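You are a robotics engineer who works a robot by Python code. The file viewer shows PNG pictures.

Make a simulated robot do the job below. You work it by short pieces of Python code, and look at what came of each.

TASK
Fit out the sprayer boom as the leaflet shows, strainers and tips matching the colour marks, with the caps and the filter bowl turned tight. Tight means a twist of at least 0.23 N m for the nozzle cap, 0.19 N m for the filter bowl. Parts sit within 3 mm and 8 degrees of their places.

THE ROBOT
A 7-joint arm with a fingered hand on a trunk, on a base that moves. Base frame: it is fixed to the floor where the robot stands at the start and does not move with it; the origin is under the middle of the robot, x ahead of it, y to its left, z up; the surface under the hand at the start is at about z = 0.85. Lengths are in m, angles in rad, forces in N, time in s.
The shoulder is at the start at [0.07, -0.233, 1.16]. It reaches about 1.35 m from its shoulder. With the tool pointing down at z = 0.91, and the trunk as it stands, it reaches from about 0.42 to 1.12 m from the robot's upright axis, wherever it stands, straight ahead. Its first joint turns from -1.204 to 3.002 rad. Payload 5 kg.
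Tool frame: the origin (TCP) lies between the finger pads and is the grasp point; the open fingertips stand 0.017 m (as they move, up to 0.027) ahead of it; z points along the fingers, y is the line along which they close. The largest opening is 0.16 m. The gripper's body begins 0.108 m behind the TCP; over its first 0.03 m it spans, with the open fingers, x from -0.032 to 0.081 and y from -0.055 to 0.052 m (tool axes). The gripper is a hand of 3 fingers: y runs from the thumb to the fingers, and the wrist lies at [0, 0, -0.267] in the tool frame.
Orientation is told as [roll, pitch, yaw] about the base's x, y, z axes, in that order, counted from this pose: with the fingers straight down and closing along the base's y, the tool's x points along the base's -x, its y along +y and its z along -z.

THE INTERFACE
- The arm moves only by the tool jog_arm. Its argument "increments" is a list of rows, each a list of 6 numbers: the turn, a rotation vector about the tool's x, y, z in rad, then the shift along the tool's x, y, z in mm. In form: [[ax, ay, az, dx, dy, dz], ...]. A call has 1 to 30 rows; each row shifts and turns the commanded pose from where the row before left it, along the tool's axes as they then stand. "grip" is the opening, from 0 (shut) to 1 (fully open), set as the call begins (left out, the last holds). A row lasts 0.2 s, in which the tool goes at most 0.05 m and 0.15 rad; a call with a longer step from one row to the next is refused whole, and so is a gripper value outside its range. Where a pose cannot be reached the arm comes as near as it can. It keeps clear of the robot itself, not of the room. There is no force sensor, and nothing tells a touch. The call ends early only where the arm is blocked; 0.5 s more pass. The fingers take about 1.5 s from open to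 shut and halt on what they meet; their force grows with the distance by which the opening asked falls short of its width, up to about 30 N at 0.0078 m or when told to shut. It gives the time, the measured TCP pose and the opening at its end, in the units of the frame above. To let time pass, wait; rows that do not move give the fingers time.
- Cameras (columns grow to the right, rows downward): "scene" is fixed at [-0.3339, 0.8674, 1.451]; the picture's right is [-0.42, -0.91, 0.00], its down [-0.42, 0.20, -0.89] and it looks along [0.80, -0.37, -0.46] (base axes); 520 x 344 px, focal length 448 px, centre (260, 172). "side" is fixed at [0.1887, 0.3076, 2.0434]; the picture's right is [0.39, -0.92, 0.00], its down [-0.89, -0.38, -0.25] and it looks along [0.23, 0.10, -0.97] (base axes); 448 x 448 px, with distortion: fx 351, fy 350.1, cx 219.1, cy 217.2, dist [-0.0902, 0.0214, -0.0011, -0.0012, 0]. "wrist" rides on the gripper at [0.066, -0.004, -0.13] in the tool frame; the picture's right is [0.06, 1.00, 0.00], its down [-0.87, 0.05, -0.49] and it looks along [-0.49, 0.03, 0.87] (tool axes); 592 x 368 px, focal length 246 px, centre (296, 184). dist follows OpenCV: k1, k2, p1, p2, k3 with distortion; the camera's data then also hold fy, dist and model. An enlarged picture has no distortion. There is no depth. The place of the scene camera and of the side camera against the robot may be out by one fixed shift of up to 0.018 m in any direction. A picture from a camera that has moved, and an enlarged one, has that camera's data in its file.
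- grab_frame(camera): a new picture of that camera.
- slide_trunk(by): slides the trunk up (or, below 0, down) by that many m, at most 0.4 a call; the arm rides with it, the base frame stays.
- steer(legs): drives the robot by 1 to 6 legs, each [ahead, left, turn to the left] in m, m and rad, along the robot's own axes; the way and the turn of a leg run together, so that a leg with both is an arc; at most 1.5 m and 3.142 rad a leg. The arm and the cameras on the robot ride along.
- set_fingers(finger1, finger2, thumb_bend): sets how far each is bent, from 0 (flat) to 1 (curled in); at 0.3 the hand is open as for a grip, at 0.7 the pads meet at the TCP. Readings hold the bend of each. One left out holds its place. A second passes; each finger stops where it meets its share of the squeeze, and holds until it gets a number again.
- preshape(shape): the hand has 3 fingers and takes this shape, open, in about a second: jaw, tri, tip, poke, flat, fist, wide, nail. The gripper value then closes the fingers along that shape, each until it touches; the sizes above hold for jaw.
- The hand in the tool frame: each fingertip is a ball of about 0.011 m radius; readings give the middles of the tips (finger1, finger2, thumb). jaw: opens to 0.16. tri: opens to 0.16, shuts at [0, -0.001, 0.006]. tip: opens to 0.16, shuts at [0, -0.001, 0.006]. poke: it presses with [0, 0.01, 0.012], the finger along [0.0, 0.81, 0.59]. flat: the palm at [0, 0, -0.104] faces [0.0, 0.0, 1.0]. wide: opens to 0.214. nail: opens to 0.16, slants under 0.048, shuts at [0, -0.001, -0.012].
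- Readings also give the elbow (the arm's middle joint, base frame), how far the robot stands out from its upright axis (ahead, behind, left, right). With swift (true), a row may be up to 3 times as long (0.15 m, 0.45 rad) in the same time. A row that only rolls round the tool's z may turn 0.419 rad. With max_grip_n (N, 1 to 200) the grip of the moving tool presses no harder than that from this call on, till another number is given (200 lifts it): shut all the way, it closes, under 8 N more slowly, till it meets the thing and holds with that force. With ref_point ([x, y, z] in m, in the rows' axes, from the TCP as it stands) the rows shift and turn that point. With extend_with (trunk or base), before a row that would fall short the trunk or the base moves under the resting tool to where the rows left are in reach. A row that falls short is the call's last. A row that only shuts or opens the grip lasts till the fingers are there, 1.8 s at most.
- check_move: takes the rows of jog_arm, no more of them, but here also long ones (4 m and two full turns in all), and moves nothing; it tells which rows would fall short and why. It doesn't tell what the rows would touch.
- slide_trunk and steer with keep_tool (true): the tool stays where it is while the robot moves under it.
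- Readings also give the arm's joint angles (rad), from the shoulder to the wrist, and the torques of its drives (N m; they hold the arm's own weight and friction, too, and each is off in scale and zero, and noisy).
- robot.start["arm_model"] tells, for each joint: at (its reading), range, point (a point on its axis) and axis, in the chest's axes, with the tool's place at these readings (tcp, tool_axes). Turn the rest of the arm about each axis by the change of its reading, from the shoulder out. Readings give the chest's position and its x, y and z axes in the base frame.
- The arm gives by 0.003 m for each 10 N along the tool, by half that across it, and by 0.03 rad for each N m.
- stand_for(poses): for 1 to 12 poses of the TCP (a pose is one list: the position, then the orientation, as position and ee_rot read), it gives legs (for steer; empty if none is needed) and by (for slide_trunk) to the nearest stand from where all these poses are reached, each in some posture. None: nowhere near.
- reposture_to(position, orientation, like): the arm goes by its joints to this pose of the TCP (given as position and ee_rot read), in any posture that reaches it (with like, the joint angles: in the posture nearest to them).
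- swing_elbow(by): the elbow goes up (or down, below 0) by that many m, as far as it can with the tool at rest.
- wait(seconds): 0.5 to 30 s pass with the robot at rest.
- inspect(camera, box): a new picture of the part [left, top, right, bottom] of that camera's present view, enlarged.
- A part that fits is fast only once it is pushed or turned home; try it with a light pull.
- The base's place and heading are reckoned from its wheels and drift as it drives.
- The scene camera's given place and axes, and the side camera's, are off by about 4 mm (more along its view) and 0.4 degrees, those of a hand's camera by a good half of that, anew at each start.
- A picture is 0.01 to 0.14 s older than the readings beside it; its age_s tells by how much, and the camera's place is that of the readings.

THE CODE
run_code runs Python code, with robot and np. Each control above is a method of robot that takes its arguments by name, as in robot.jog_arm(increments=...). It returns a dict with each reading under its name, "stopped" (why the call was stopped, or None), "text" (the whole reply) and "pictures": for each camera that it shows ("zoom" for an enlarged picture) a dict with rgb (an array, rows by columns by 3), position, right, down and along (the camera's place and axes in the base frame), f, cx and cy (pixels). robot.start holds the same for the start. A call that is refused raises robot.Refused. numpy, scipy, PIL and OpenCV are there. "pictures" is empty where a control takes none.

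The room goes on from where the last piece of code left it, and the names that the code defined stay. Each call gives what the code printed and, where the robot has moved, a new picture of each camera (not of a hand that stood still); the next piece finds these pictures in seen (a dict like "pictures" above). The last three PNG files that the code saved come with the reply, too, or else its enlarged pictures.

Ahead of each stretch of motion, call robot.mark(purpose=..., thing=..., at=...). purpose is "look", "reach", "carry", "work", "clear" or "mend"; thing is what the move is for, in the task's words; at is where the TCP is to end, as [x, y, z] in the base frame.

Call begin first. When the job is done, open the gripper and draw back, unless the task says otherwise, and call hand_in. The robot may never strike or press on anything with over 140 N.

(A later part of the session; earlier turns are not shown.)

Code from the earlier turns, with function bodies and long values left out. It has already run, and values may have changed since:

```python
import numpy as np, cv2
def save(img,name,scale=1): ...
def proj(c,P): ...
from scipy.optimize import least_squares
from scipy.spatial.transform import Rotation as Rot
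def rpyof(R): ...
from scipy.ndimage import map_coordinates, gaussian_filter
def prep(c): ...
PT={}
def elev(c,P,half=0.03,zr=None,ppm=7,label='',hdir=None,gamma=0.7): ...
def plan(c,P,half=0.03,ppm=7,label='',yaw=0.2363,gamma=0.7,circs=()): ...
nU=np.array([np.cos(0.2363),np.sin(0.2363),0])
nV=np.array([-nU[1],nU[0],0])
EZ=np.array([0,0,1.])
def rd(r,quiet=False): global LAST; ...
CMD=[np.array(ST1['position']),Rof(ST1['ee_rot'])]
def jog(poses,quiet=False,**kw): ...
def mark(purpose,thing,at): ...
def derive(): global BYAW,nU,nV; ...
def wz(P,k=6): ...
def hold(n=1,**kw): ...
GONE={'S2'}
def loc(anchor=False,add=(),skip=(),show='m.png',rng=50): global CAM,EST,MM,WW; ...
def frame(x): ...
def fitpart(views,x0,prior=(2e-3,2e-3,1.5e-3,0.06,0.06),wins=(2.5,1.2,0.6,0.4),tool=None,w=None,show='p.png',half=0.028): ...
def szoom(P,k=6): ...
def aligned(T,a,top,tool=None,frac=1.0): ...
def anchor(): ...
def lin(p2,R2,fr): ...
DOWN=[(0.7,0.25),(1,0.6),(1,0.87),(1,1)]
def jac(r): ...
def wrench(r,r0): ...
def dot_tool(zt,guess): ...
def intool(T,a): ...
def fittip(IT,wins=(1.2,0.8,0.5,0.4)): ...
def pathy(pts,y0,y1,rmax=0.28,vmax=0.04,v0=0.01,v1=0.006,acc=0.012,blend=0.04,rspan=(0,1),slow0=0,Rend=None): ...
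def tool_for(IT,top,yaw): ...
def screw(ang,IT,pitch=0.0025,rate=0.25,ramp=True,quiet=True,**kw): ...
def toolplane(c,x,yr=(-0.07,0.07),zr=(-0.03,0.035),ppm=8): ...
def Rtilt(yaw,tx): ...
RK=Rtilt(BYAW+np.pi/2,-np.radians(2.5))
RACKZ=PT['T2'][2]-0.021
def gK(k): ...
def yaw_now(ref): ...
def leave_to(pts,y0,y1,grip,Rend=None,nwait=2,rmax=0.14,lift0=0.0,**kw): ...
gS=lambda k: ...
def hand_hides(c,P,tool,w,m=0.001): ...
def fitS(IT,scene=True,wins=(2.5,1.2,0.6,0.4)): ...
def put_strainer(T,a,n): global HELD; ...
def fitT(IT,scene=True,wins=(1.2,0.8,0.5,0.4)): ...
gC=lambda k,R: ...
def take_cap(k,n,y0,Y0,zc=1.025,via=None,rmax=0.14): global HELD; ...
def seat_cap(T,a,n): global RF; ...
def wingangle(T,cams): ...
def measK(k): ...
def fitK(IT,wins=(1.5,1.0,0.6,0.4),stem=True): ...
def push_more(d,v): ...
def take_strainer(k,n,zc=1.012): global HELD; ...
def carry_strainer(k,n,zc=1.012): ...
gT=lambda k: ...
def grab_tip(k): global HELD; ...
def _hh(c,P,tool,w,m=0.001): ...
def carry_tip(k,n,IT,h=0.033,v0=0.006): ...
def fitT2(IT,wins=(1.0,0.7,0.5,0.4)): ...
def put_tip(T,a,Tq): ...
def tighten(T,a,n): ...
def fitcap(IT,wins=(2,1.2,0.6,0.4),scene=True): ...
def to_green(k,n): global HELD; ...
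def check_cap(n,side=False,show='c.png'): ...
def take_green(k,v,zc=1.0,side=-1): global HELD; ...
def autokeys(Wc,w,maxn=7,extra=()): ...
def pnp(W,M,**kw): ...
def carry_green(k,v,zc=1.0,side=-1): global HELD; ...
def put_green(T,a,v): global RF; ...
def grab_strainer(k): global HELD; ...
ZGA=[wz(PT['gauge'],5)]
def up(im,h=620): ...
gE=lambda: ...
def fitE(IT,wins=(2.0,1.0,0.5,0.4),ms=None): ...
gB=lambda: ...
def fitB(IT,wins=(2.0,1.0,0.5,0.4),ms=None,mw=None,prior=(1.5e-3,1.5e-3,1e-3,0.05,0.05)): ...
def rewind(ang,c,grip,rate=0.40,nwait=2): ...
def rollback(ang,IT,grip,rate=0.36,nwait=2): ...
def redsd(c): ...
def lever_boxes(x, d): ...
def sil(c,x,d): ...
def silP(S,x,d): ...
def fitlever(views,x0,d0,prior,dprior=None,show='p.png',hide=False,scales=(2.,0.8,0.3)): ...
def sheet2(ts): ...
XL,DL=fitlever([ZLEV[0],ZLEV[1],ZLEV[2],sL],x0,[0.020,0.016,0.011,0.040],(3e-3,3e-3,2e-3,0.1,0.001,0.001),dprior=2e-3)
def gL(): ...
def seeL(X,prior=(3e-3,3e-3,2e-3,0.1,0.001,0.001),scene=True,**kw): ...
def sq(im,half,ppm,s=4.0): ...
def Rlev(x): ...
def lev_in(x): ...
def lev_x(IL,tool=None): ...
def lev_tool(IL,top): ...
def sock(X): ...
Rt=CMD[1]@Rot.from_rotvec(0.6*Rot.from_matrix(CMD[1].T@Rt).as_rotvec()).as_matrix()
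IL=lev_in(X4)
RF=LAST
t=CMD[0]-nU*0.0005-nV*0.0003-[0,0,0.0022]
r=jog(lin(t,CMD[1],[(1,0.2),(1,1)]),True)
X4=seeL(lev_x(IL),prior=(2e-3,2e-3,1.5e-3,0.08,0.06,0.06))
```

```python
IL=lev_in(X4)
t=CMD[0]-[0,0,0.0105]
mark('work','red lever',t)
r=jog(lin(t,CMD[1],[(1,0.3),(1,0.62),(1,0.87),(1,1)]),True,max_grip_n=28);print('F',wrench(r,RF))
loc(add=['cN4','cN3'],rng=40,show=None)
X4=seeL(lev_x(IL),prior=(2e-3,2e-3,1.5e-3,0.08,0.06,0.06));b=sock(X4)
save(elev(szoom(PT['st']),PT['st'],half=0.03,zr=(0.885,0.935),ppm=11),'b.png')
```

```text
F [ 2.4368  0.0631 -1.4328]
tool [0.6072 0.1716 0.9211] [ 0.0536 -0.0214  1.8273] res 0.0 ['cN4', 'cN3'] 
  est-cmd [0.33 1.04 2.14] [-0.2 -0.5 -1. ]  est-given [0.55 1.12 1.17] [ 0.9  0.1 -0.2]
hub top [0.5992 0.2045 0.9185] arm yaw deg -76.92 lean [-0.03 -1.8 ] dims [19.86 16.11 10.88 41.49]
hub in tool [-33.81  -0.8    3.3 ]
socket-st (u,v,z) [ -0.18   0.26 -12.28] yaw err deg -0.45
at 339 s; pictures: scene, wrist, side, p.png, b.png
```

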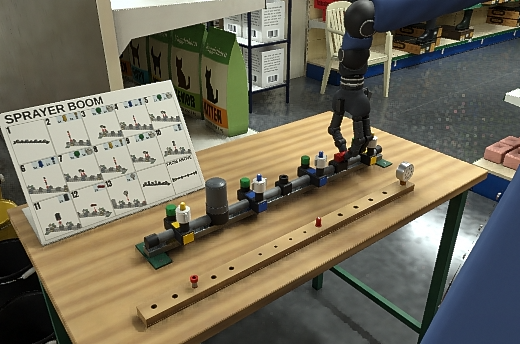

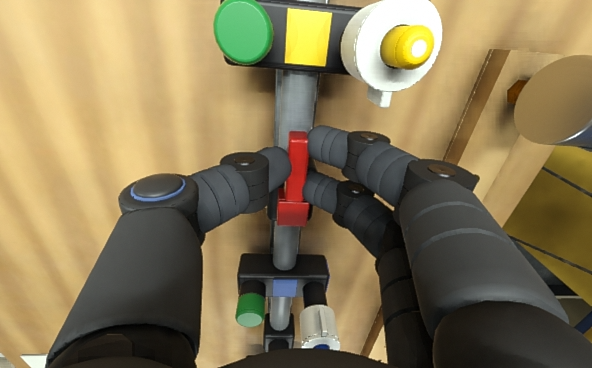

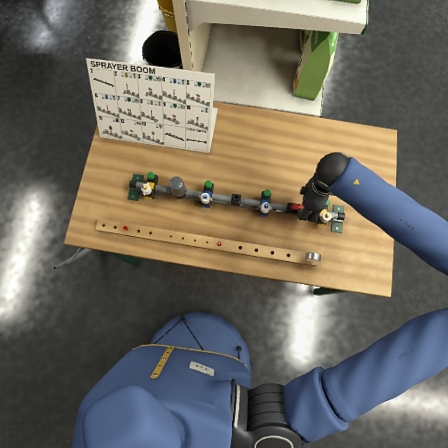

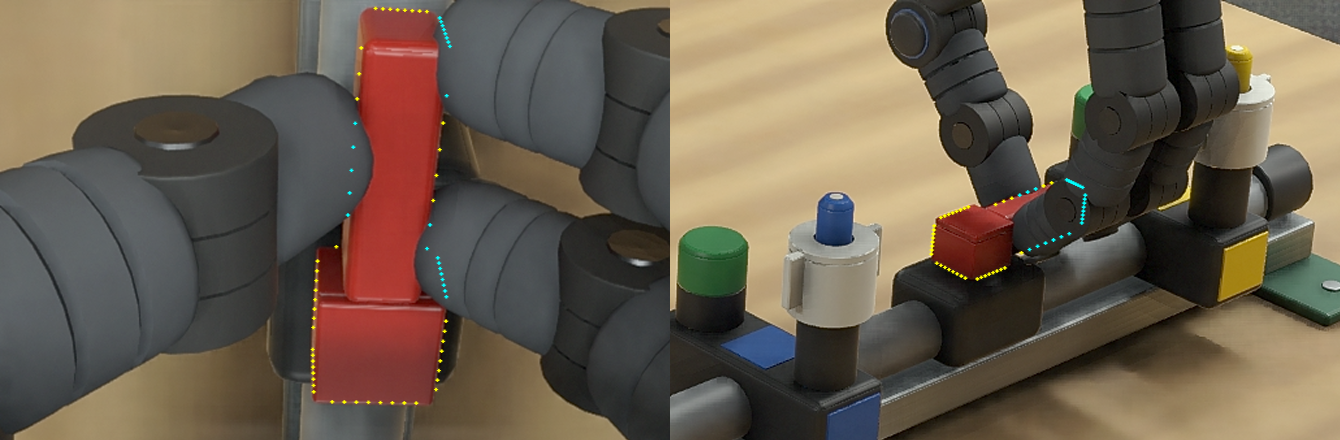

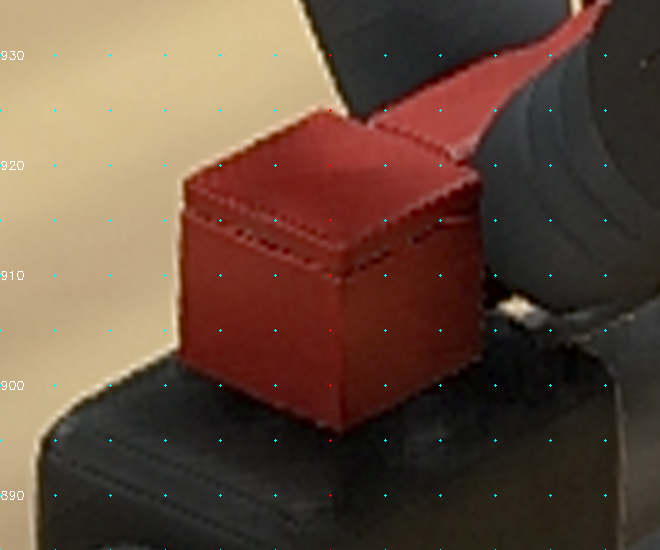

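```python
IL=lev_in(X4)
r=jog(lin(CMD[0]-[0,0,0.003],CMD[1],[(1,0.6),(1,1)]),True);print('F',wrench(r,RF))
loc(add=['cN4','cN3'],rng=40,show=None)
X4=seeL(lev_x(IL),prior=(2e-3,2e-3,1.5e-3,0.08,0.06,0.06));b=sock(X4)
ZGA.append(wz(PT['gauge'],3.5))
sG=szoom(PT['gauge']);save(np.hstack([ZGA[-1]['rgb'],cv2.resize(sG['rgb'],(556,368))]),'b.png');print(len(ZGA))
```

```text
F [ 2.2201 -0.378  -6.9943]
tool [0.6072 0.1717 0.9203] [ 0.054  -0.0216  1.827 ] res 0.01 ['cN4', 'cN3'] 
  est-cmd [0.36 1.13 4.26] [-0.1 -0.1 -1.3]  est-given [1.35 0.36 0.37] [ 1.  -0.1  1.1]
hub top [0.5994 0.2045 0.9179] arm yaw deg -77.04 lean [-0.96 -1.82] dims [19.86 16.11 10.88 41.49]
hub in tool [-33.7   -0.9    3.06]
socket-st (u,v,z) [ -0.07  -0.03 -12.94] yaw err deg -0.57
5
at 340 s; pictures: scene, wrist, side, p.png, b.png
```

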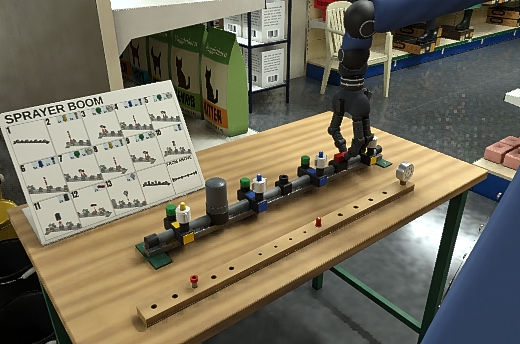

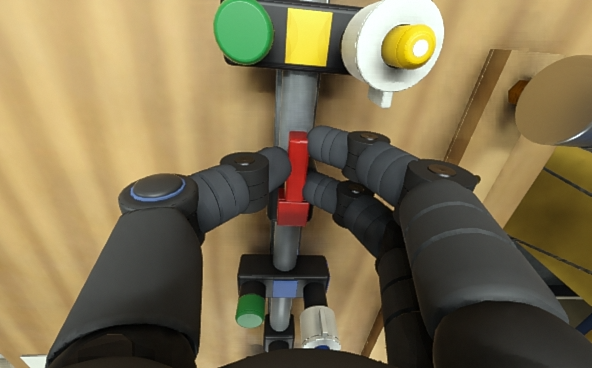

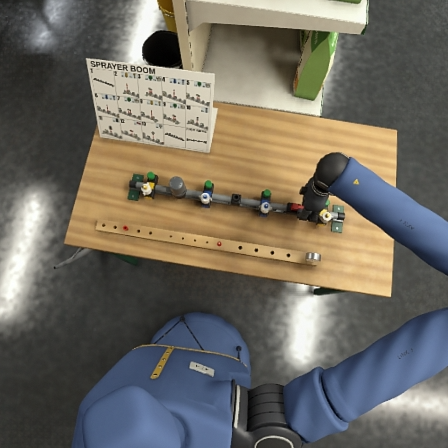

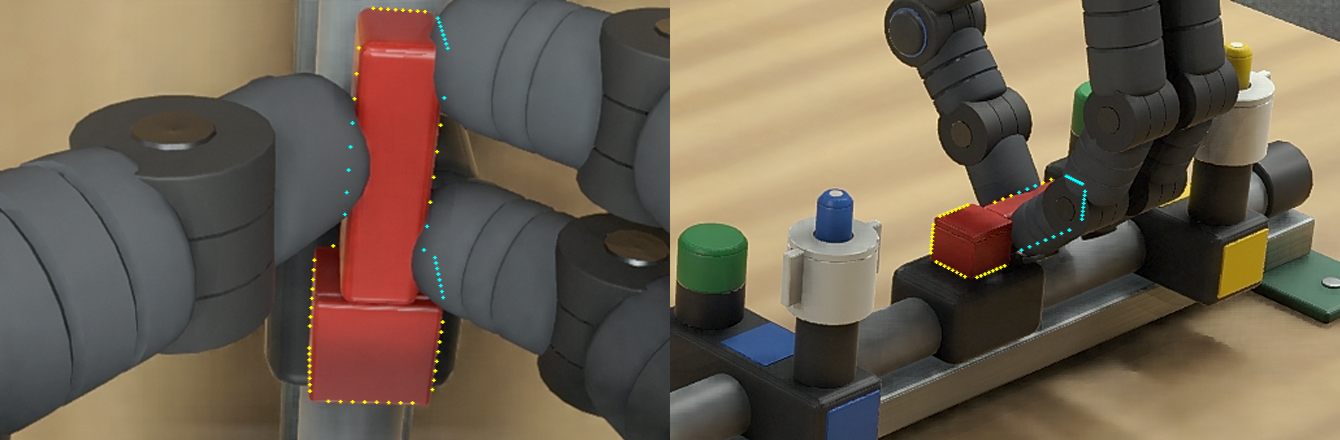

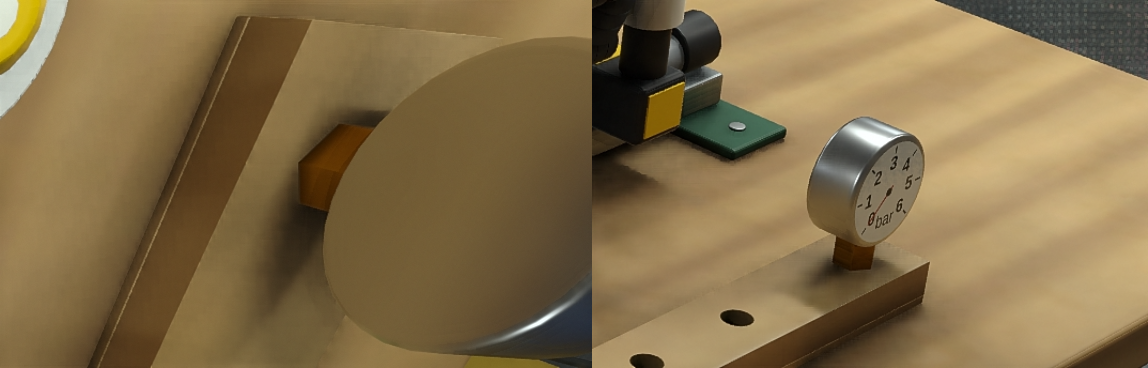

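```python
Pg=PT['gauge']
ims=[elev(sG,Pg-nU*0.010,half=0.035,zr=(0.86,0.935),ppm=7,hdir=-nV,label='front'),
     elev(ZGA[0],Pg+nU*0.010,half=0.035,zr=(0.86,0.935),ppm=7,hdir=-nV,label='back0'),
     elev(ZGA[2],Pg+nU*0.010,half=0.035,zr=(0.86,0.935),ppm=7,hdir=-nV,label='back2')]
save(np.hstack(ims),'a.png')
save(np.hstack([plan(ZGA[3],Pg,half=0.035,ppm=7),plan(ZGA[4],np.r_[Pg[:2],RACKZ],half=0.035,ppm=7),plan(ZGA[1],np.r_[Pg[:2],RACKZ],half=0.035,ppm=7)]),'b.png')
```

```text
at 340 s; pictures: a.png, b.png
```

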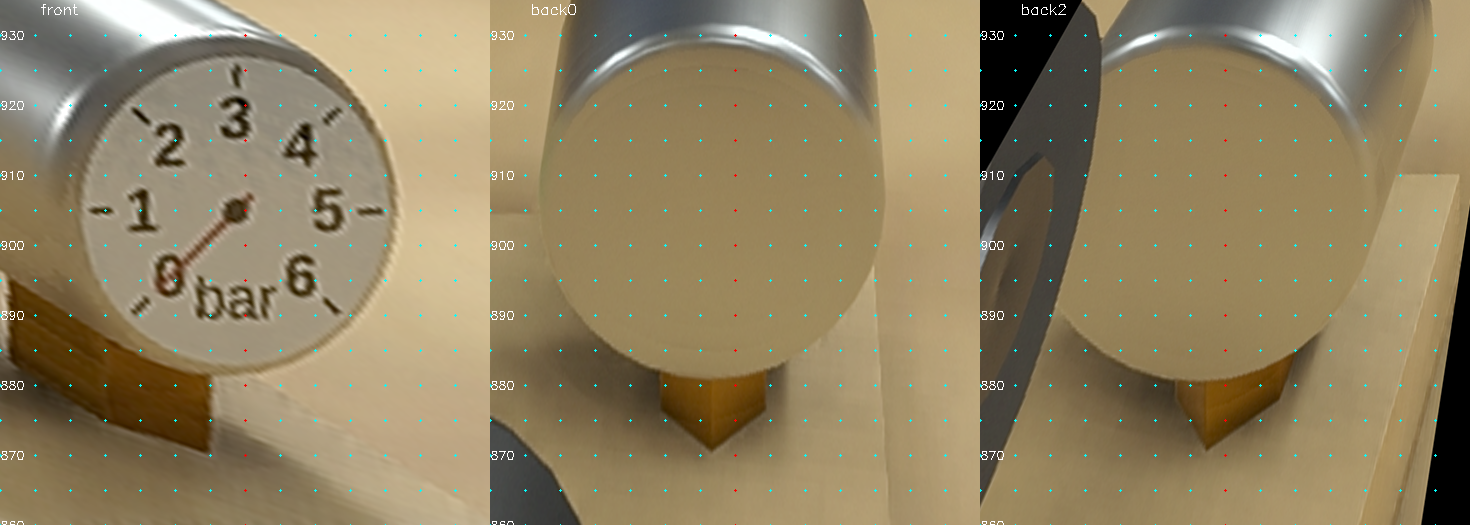

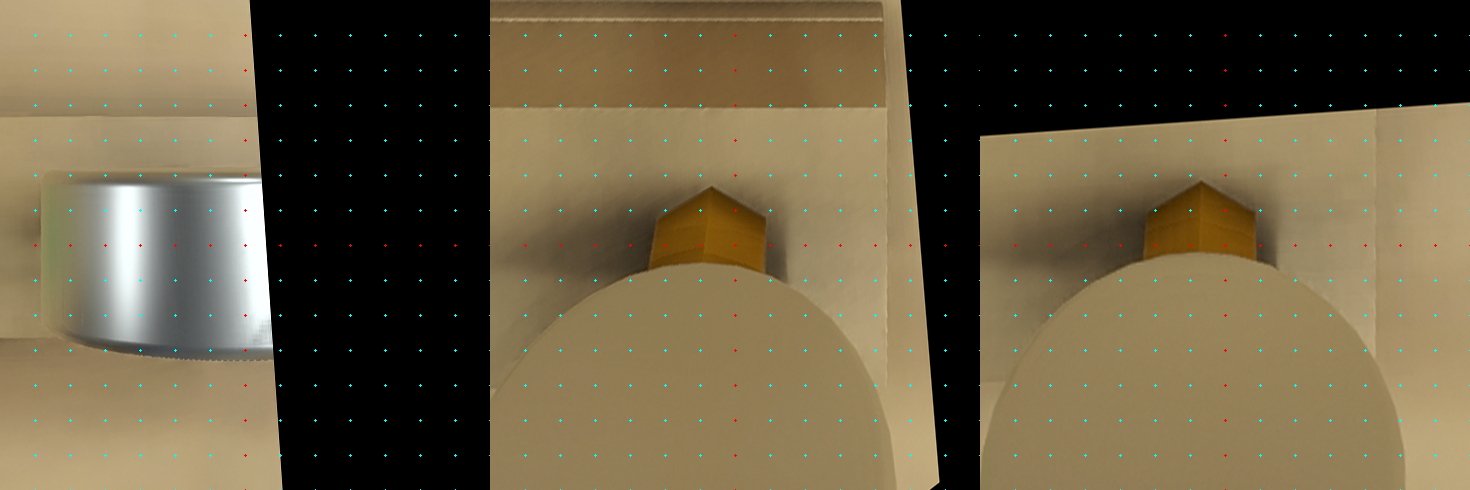

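```python
PT['gauge']=np.r_[(Pg+nV*0.0035)[:2],0.906]
gG=lambda:PT['gauge']-RK@np.array([0,-0.0005,0.010])
g=gG();p=CMD[0].copy()
mark('reach','pressure gauge',g)
r=leave_to([np.r_[p[:2],0.995],np.r_[g[:2],0.995],g+[0,0,0.038]],yaw_now(1.8),BYAW+np.pi/2,0.25,Rend=RK,lift0=0.004,blend=[0.025,0.03],nwait=2,vmax=0.04,v0=0.008,slow0=0.008)
HELD=False;loc(rng=40)
s=szoom(PT['st']-nV*0.02)
XLf,_=fitlever([s],np.r_[PT['st']+[0,0,0.003],BYAW-np.pi/2,0,0],DL,(.3e-3,.3e-3,2e-3,0.1,0.06,0.06),show='b.png');b=sock(XLf)
ZGA.append(wz(PT['gauge'],3));save(np.hstack([ZGA[-1]['rgb'],cv2.resize(szoom(PT['gauge'])['rgb'],(556,368))]),'c.png')
```

```text
t 342.8 pos [0.4618, 0.0879, 0.9558] rot [0.042, -0.004, 1.808] w 0.0407 stopped None
   err [-1.1 -1.4  1.8] [ 4.3 -0.6  1. ] q [2.482, 1.042, -2.292, 2.363, -1.361, 0.4, -0.349] tau [26.13, -23.66, 17.01, -3.92, -0.2, -0.04, 0.08]
   tips [[0.0154, 0.0304, 0.0064], [-0.0152, 0.03, 0.0055], [0.001, -0.0315, 0.0047]] [0.6, 0.6, 0.6] chest [-0.1272, 0.2989, 1.1616]
tool [0.4626 0.0896 0.9564] [ 0.0422 -0.0045  1.8086] res 0.05 ['H4', 'H3', 'H2', 'H1', 'T5'] 
  est-cmd [-0.33  0.27  2.38] [ 4.7 -0.4  1.6]  est-given [1.95 0.49 0.35] [-0.4 -1.5  0.6]
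hub top [0.5999 0.2042 0.9177] arm yaw deg -77.79 lean [-1.2  -1.94] dims [19.86 16.11 10.88 41.49]
socket-st (u,v,z) [  0.39  -0.49 -13.11] yaw err deg -1.33
at 343 s; pictures: scene, wrist, side, m.png, b.png, c.png
```

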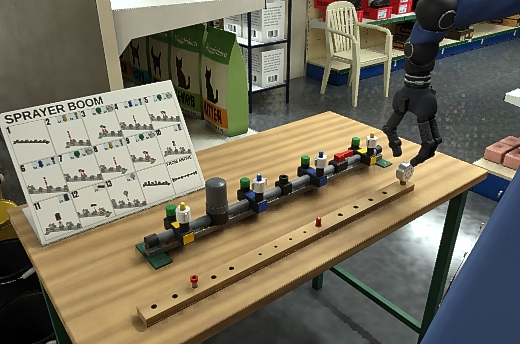

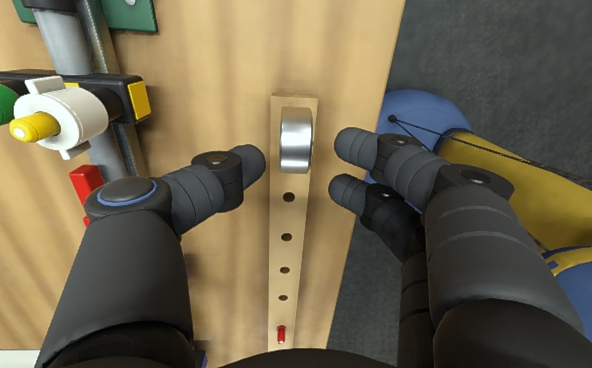

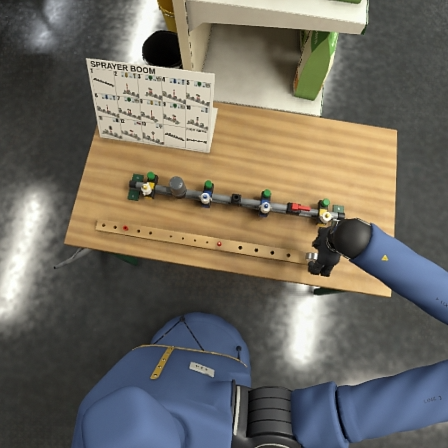

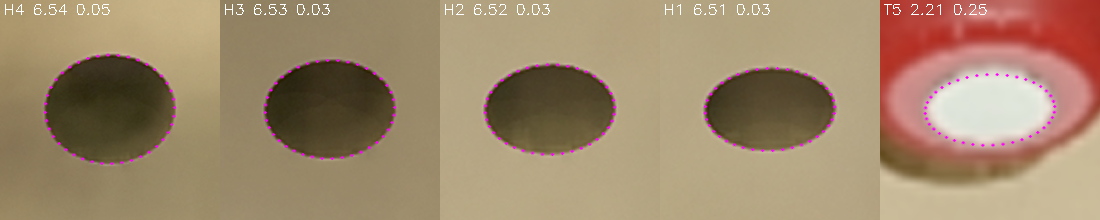

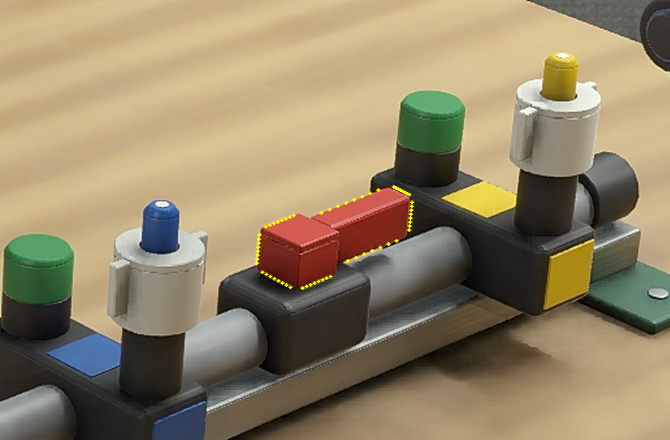

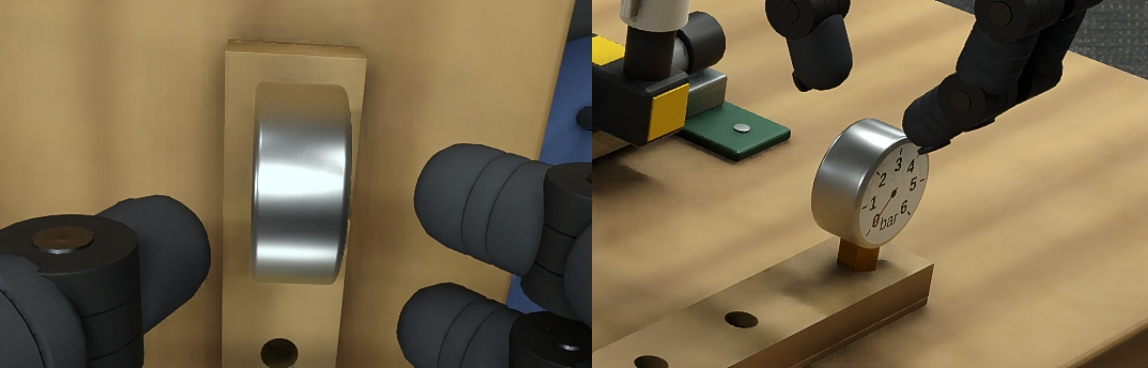

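```python
R0G=np.stack([nU,nV,EZ],1)
GD=dict(R=0.025,h=0.011,rs=0.006,ls=0.012,stem=False)
def gframe(x): return np.array(x[:3]),Rot.from_rotvec(x[3:6]).as_matrix()@R0G
def gsamples(c,x,ref):
    C,R=gframe(x);C0_,R0_=gframe(ref);o=R0_.T@(c['position']-C0_);P=[];Tn=[]
    Rr,h,b=GD['R'],GD['h'],0.0018
    rho=np.hypot(o[1],o[2]);ph=np.arctan2(o[2],o[1]);al=np.arccos(Rr/rho)
    for sg in(1,-1):
        for s in np.linspace(-h+0.003,h-0.003,8): P.append([s,Rr*np.cos(ph+sg*al),Rr*np.sin(ph+sg*al)]);Tn.append([1,0,0])
    for sg in(1,-1):   # rounded rims
        for th in np.linspace(0,2*np.pi,60,endpoint=False):
            er=np.array([0,np.cos(th),np.sin(th)]);q=np.array([sg*(h-b),0,0])+(Rr-b)*er;v=o-q;v/=np.linalg.norm(v)
            va,vr=sg*v[0],v@er
            if va*vr>0 or abs(vr)<0.12: continue
            n=np.array([abs(vr),abs(va)]);n/=np.linalg.norm(n)
            if th>4.2 and th<5.25: continue
            P.append(q+b*(n[0]*np.array([sg,0,0])+n[1]*er));Tn.append([0,-np.sin(th),np.cos(th)])
    if o[0]<-0.1:
        for th in np.linspace(0,2*np.pi,36,endpoint=False): P.append([-h-0.0003,0.0222*np.cos(th),0.0222*np.sin(th)]);Tn.append([0,-np.sin(th),np.cos(th)])
    def vis(q):
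        d=q-o
        for t in np.linspace(0,0.07,50):
            p=q-d/np.linalg.norm(d)*t
            if abs(p[0])<h+0.001 and np.hypot(p[1],p[2])<Rr+0.001: return False
        return True
    V=np.array([[0.009*np.cos(k*np.pi/3),0.009*np.sin(k*np.pi/3),0] for k in range(7)])
    fr=[(o[:2]-(V[k]+V[k+1])[:2]/2)@(V[k]+V[k+1])[:2]>0 for k in range(6)]
    for k in range(6):
        if fr[k]:
            for f in np.linspace(0.15,0.85,6):
                q=V[k]*(1-f)+V[k+1]*f+[0,0,-0.037]
                if vis(q): P.append(q);Tn.append((V[k+1]-V[k])/0.009)
        if fr[k]!=fr[k-1]:
            for z in np.linspace(-0.036,-0.026,8):
                q=V[k]+[0,0,z]
                if vis(q): P.append(q);Tn.append([0,0,1])
    if GD['stem'] and np.linalg.norm(o)>0.5:
        e1=np.r_[o[:2],0]/np.hypot(*o[:2]);e2=np.cross(EZ,e1)
        for sg in(1,-1):
            for z in np.linspace(-0.0405,-0.037-GD['ls']+0.003,10): P.append(sg*GD['rs']*e2+[0,0,z]);Tn.append([0,0,1])
    P=np.array(P,float);Tn=np.array(Tn,float);return P,Tn
def fitG(views,x0,prior=(2e-3,2e-3,1.5e-3,0.04,0.04,0.04),wins=(2,1.,0.6,0.4),show='p.png',hide=True,half=0.05):
    x=np.array(x0,float)
    for wm in wins:
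        data=[]
        for c in views:
            L=prep(c);Pl_,tl=gsamples(c,x,x);C,R=gframe(x);P=C+Pl_@R.T;t=tl@R.T
            keep=~_hh(c,P,EST,0.02,0.0005) if hide else np.ones(len(P),bool)
            ppm=c['f']/((x[:3]-c['position'])@c['along'])/1e3
            uv=proj(c,P);tt=proj(c,P+t*1e-4)-uv;tt/=np.linalg.norm(tt,axis=1)[:,None];nn=np.stack([tt[:,1],-tt[:,0]],-1)
            H,Wd=L.shape[:2];keep&=(uv[:,0]>3)&(uv[:,0]<Wd-3)&(uv[:,1]>3)&(uv[:,1]<H-3)
            wp=max(2.,wm*ppm);s=np.arange(-wp-1,wp+1.01,0.25);prof=0
            for o in(-1.5,0,1.5):
                pts=uv[:,None]+s[None,:,None]*nn[:,None]+o*tt[:,None]
                prof=prof+np.stack([map_coordinates(L[...,i],[pts[...,1]-0.5,pts[...,0]-0.5],order=1,mode='nearest') for i in range(3)],-1)/3
            G=gaussian_filter(np.linalg.norm(prof[:,4:]-prof[:,:-4],axis=-1),(0,1.5));ss=s[2:-2]
            G2=np.minimum(G,0.3+0.1*G)*np.exp(-0.5*(ss/wp)**2)
            j=G2.argmax(1);st=G[np.arange(len(j)),j];e=uv+ss[j][:,None]*nn
            wt=np.clip(st/0.2,0,1)*keep*((j>0)&(j<len(ss)-1));data.append((c,Pl_,nn,e,wt,ppm))
        def f(y):
            C,R=gframe(y)
            return np.r_[np.concatenate([((proj(c,C+Pl_@R.T)-e)*nn).sum(1)*wt/ppm/0.2 for c,Pl_,nn,e,wt,ppm in data]),(y-x0)/np.array(prior)*2]
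        x=least_squares(f,x,x_scale=[1e-3]*3+[.03]*3,loss='cauchy',f_scale=max(1,wm*2)).x
    C,R=gframe(x);ts=[]
    for c,Pl_,nn,e,wt,ppm in data:
        size=520;u,v=proj(c,C-[0,0,0.012]);s=size/(2*half*1e3*ppm)
        M=np.array([[s,0,size/2-s*(u-0.5)-0.5],[0,s,size/2-s*(v-0.5)-0.5]])
        im=cv2.warpAffine((255*(c['rgb']/255.)**0.7).astype(np.uint8),M,(size,size),flags=cv2.INTER_CUBIC)
        for a_,w_ in zip((proj(c,C+Pl_@R.T)-[u,v])*s+size/2-0.5,wt): cv2.circle(im,(int(round(a_[0]*16)),int(round(a_[1]*16))),16,(255,0,255) if w_>0.2 else (0,255,255),-1,cv2.LINE_AA,4)
        ts.append(im)
    if show: save(np.hstack(ts),show)
    print('gauge centre',C,'rot(u,v,z) deg',np.degrees(R0G.T@x[3:]).round(2),'| in tool',(EST[1].T@(C-EST[0])*1e3).round(2))
    return x
XG=fitG([ZGA[-1],sG,ZGA[1],ZGA[4]],np.r_[PT['gauge'],0,0,0],prior=(2e-3,2e-3,2e-3,0.003,0.003,0.05),hide=False)
print((XG[:3]-PT['gauge'])*1e3)
```

```text
gauge centre [0.463  0.0893 0.9061] rot(u,v,z) deg [ 0.03 -0.01  0.14] | in tool [ 0.64 -2.44 50.26]
[ 0.0161 -0.0652  0.0733]
at 343 s; pictures: none, as the robot has not moved
```

```python
XG=fitG([ZGA[-1],sG,ZGA[1],ZGA[4]],XG,prior=(2e-3,2e-3,2e-3,0.003,0.003,0.05),hide=False,show='gfit.png')
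```

```text
gauge centre [0.463  0.0893 0.9061] rot(u,v,z) deg [ 0.05 -0.01  0.14] | in tool [ 0.64 -2.44 50.26]
at 343 s; pictures: none, as the robot has not moved
```

View /workdir/runs/start0/gfit.png

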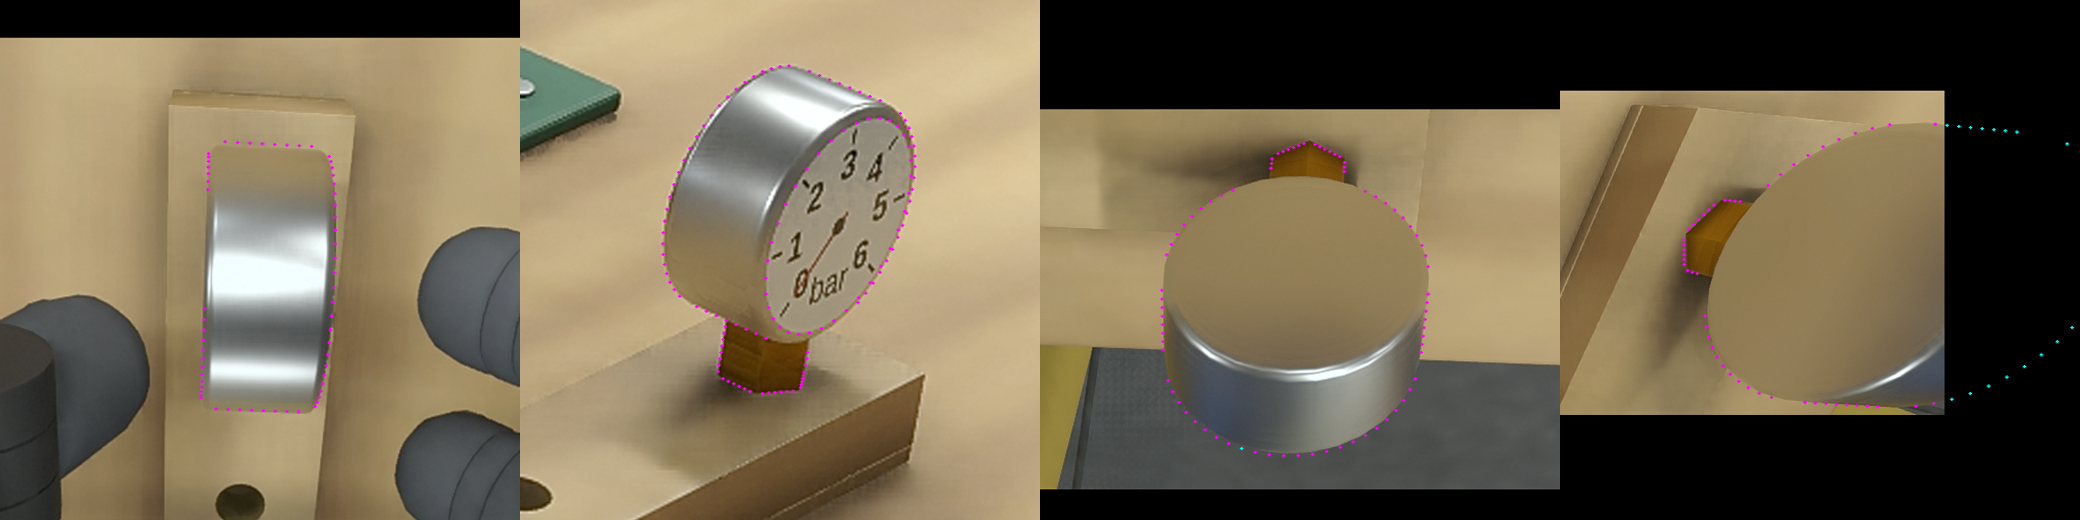

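```python
PT['gauge']=XG[:3].copy();g=gG();anchor();r0=LAST
r=jog(lin(g,RK,DOWN),True);print('F',wrench(r,r0))
loc(rng=40,show=None);e=EST[1].T@(PT['gauge']-EST[0])*1e3;print('in tool',e)
assert np.abs(e-[0,-0.5,10]).max()<2.5
r0=LAST;r=hold(1,grip=0,max_grip_n=22);HELD=True;print('F',wrench(r,r0))
loc(rng=40,show=None)
def seeG(x,**kw): return fitG([wz(x[:3],2.8),szoom(x[:3]-[0,0,0.015])],x,**kw)
XG2=seeG(XG)
```

```text
F [ 0.3086 -0.2003 -0.8378]
tool [0.4636 0.0895 0.9147] [0.0483 0.0017 1.8084] res 0.02 ['H4', 'H3', 'H2', 'H1'] 
  est-cmd [ 0.68  0.3  -1.36] [-2.7  4.2  1.4]  est-given [1.03 0.72 0.23] [ 0.7 -0.5  1.9]
in tool [0.1119 0.2508 8.6751]
t 345.6 pos [0.4615, 0.088, 0.9144] rot [0.049, 0.005, 1.809] w 0.0191 stopped None
   err [-1.4 -1.2 -1.7] [-6.1  4.   2. ] q [2.417, 1.035, -2.32, 2.365, -1.321, 0.326, -0.339] tau [27.14, -22.91, 17.24, -2.69, -0.21, 0.0, 0.07]
   tips [[0.0152, 0.0186, 0.0053], [-0.015, 0.0181, 0.0064], [-0.0001, -0.0191, 0.0034]] [0.66, 0.66, 0.66] chest [-0.1256, 0.2981, 1.1575]
F [-0.1717 -0.2651  1.1534]
tool [0.4637 0.0897 0.9145] [0.0477 0.0018 1.8084] res 0.02 ['H4', 'H3', 'H2', 'H1'] 
  est-cmd [ 0.77  0.43 -1.56] [-2.7  3.5  1.4]  est-given [0.94 0.73 0.23] [ 0.6 -0.4  1.9]
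gauge centre [0.4626 0.0894 0.9065] rot(u,v,z) deg [1.77 0.62 0.24] | in tool [-0.03  0.74  8.08]
at 346 s; pictures: scene, wrist, side, p.png
```

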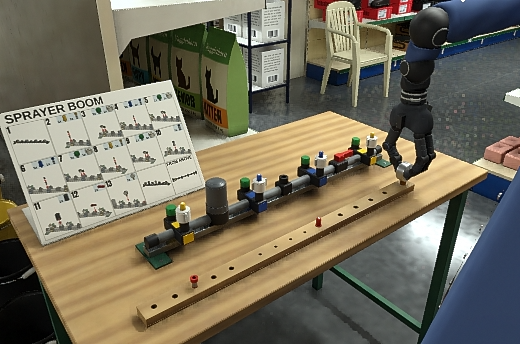

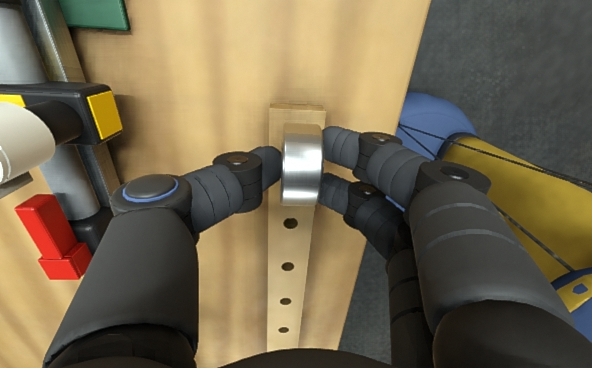

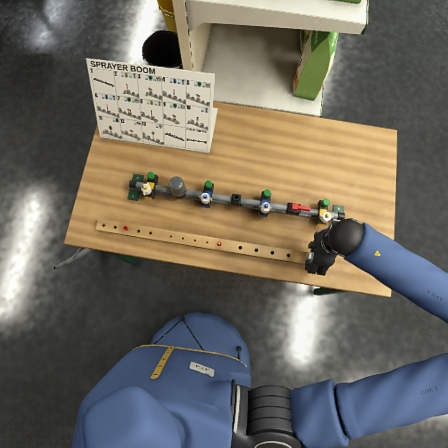

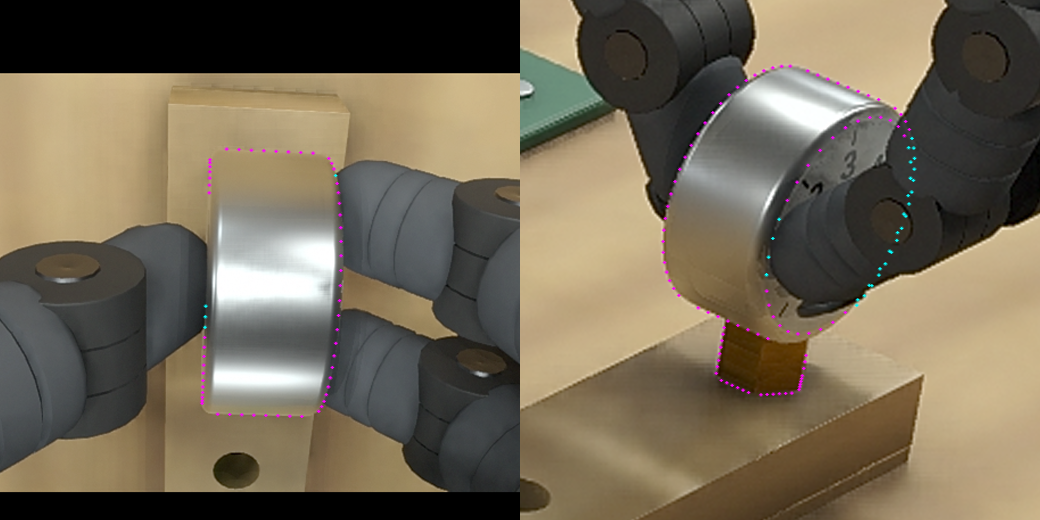

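```python
XG2=seeG(XG,prior=(2e-3,2e-3,1.5e-3,0.002,0.03,0.04),show=None)
def g_in(x): C,R=gframe(x);return EST[1].T@(C-EST[0]),EST[1].T@R
def g_x(IG): return np.r_[EST[0]+EST[1]@IG[0],Rot.from_matrix(EST[1]@IG[1]@R0G.T).as_rotvec()]
def g_tool(IG,C):
    R=R0G@IG[1].T;return C-R@IG[0],R
IG=g_in(XG2);anchor()
t,Rt=g_tool(IG,PT['G']+[0,0,0.037+0.025]);p=CMD[0].copy();print(t,rpyof(Rt))
mark('carry','pressure gauge',t)
r=leave_to([np.r_[p[:2],1.055],np.r_[t[:2],1.055],t],yaw_now(1.8),BYAW+np.pi/2,None,nwait=0,v0=0.005,slow0=0.012,blend=[0.08,0.04],rspan=(0.3,0.8),Rend=Rt,vmax=0.045)
loc(rng=40,skip=['G'])
XG3=seeG(g_x(IG),prior=(2e-3,2e-3,1.5e-3,0.01,0.03,0.03))
save(elev(szoom(PT['G']+[0,0,0.02]),PT['G'],half=0.025,zr=(0.905,0.96),ppm=12),'b.png')
```

```text
gauge centre [0.4627 0.0894 0.9065] rot(u,v,z) deg [ 0.06 -0.08 -0.07] | in tool [-0.01  0.64  8.11]
[0.5542 0.3989 0.9868] [0.0491 0.0027 1.8096]
t 349.2 pos [0.5539, 0.3975, 0.9852] rot [0.049, 0.005, 1.809] w 0.0185 stopped None
   err [-0.3 -1.4 -1.6] [-2.2 -0.7 -0.6] q [2.244, 0.447, -2.091, 1.948, -1.176, 0.529, -0.11] tau [43.85, -3.96, 18.31, -6.75, -0.1, 0.01, 0.07]
   tips [[0.0152, 0.0186, 0.0053], [-0.015, 0.0181, 0.0064], [-0.0001, -0.0191, 0.0034]] [0.66, 0.66, 0.66] chest [-0.1247, 0.2996, 1.1598]
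dropped b1 0.45 2.63
tool [0.5542 0.3996 0.9849] [0.0503 0.0024 1.8093] res 0.1 ['H1', 'H2', 'HS4', 'S3', 'HS2'] 
  est-cmd [-0.06  0.7  -1.88] [ 0.1  1.2 -0.3]  est-given [ 1.29  1.97 -0.03] [ 1.5 -1.8  1.4]
gauge centre [0.5533 0.3988 0.9774] rot(u,v,z) deg [-0.02 -0.14 -0.06] | in tool [0.53 0.62 7.58]
at 349 s; pictures: scene, wrist, side, m.png, p.png, b.png
```

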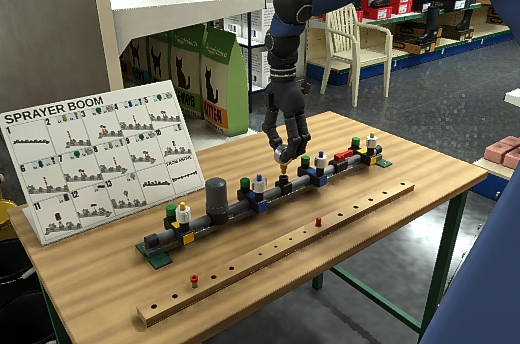

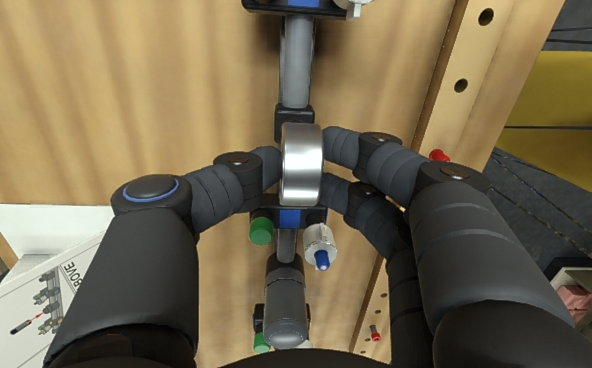

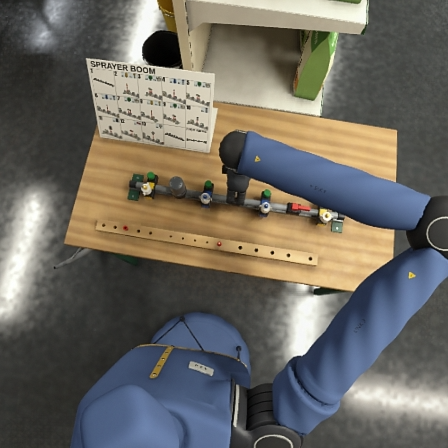

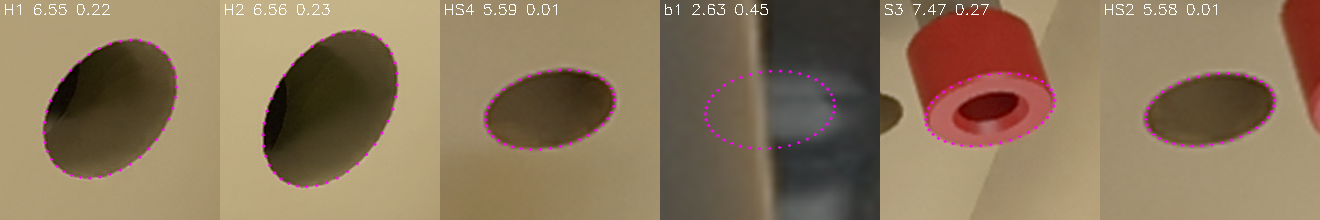

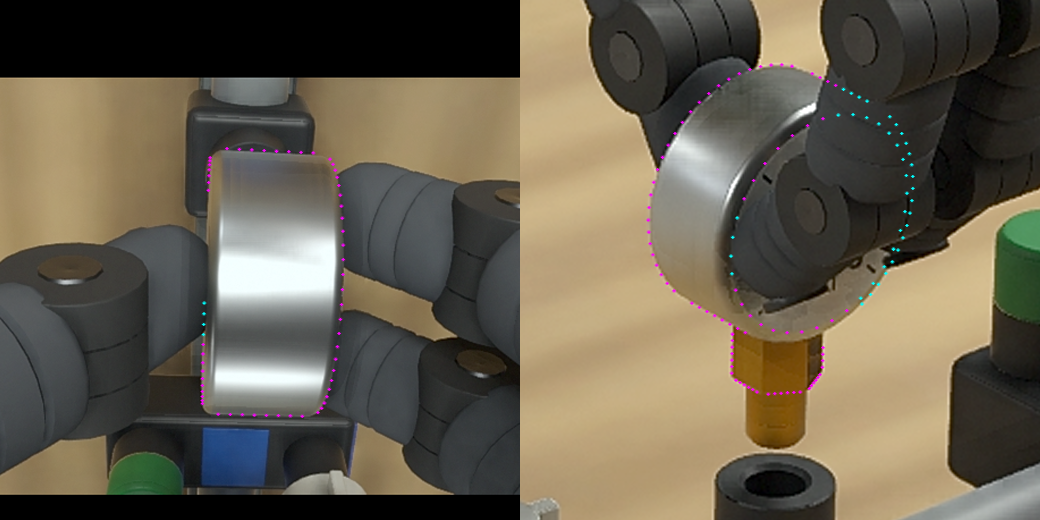

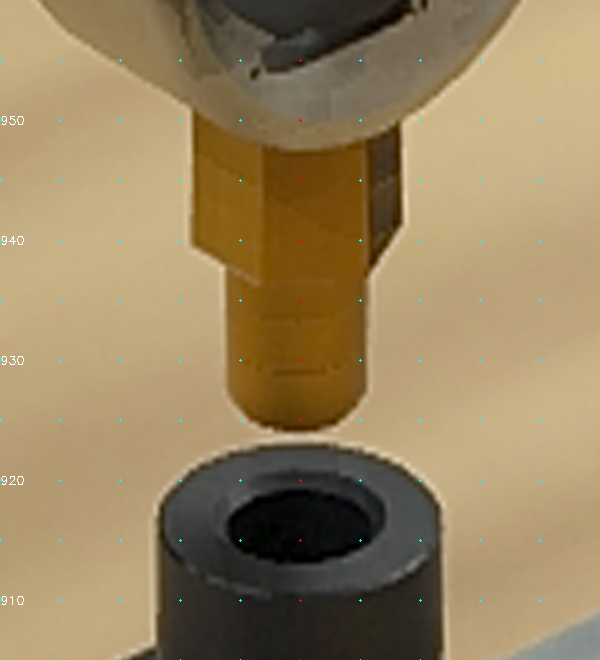

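```python
IG=g_in(XG3);anchor();RF=LAST;GD['ls']=0.014
def gb(x):
    C,R=gframe(x);b=C+R@[0,0,-0.037]-PT['G'];print('hex bottom-G (u,v,z)',(R0G.T@b*1e3).round(2));return b
b=gb(XG3)
t=CMD[0]-b+[0,0,0.0085]
r=jog(lin(t,CMD[1],[(0.8,0.15),(1,0.45),(1,0.75),(1,0.93),(1,1)]),True);print('F',wrench(r,RF))
loc(rng=40,skip=['G','b1'],show=None)
XG4=seeG(g_x(IG),prior=(2e-3,2e-3,1.5e-3,0.01,0.03,0.03));b=gb(XG4)
```

```text
hex bottom-G (u,v,z) [ 0.23  0.14 23.65]
F [-0.5066  0.1251 -0.5585]
tool [0.5541 0.3993 0.9709] [0.0497 0.0026 1.8094] res 0.03 ['H1', 'H2', 'HS4'] 
  est-cmd [ 0.09 -0.13  1.08] [-0.1 -0.5  0.1]  est-given [0.93 2.03 0.34] [ 1.3 -0.5  1.7]
gauge centre [0.5532 0.3984 0.9632] rot(u,v,z) deg [ 0.32  0.05 -0.15] | in tool [0.6  0.66 7.68]
hex bottom-G (u,v,z) [-0.11  0.    9.48]
at 350 s; pictures: scene, wrist, side, p.png
```

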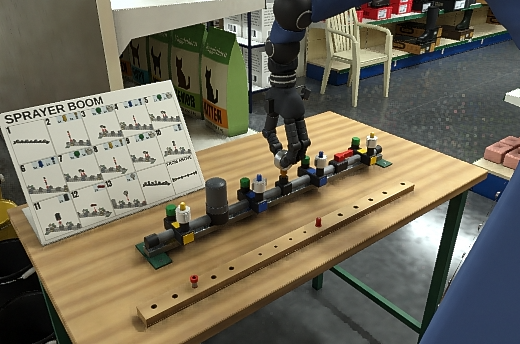

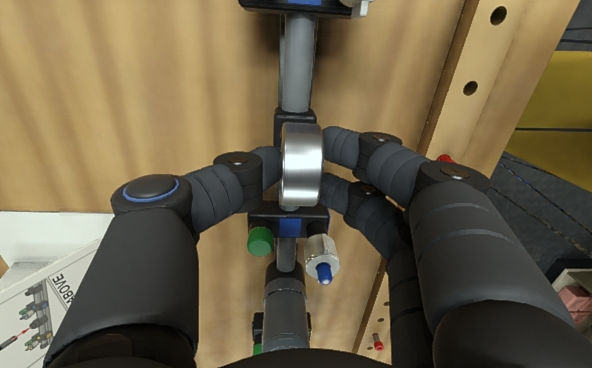

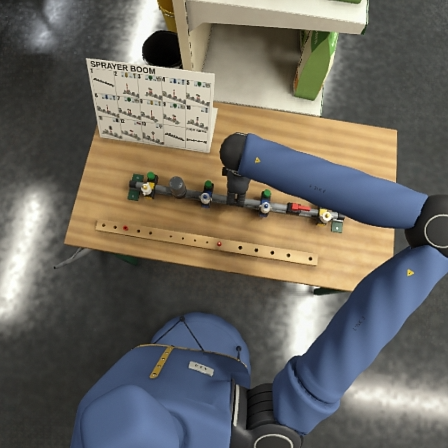

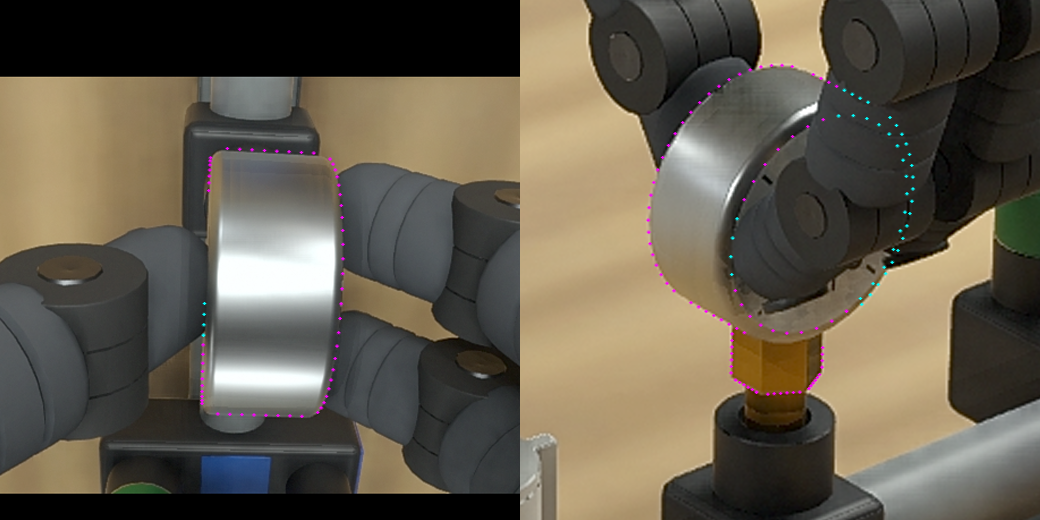

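```python
IG=g_in(XG4);anchor()
t=CMD[0]-[0,0,b[2]+0.005]
mark('work','pressure gauge',EST[0]-[0,0,b[2]])
r=jog(lin(t,CMD[1],[(1,0.22),(1,0.45),(1,0.65),(1,0.8),(1,0.92),(1,1)]),True,max_grip_n=30);print('F',wrench(r,RF))
loc(rng=40,skip=['G','b1'],show=None)
XG5=seeG(g_x(IG),prior=(2e-3,2e-3,1.5e-3,0.01,0.03,0.03));b=gb(XG5)
save(elev(szoom(PT['G']+[0,0,0.02]),PT['G'],half=0.025,zr=(0.90,0.95),ppm=12),'b.png')
```

```text
F [ -0.0601   1.4994 -11.9592]
tool [0.5539 0.3998 0.9616] [0.0487 0.0014 1.8095] res 0.02 ['H1', 'H2', 'HS4'] 
  est-cmd [-0.13  0.55  5.2 ] [ 1.4 -0.7  0.1]  est-given [0.42 0.12 0.88] [0.8 0.2 1.9]
gauge centre [0.5529 0.3989 0.9545] rot(u,v,z) deg [ 0.37  0.41 -0.01] | in tool [0.62 0.87 7.14]
hex bottom-G (u,v,z) [-0.51  0.58  0.75]
at 352 s; pictures: scene, wrist, side, p.png, b.png
```

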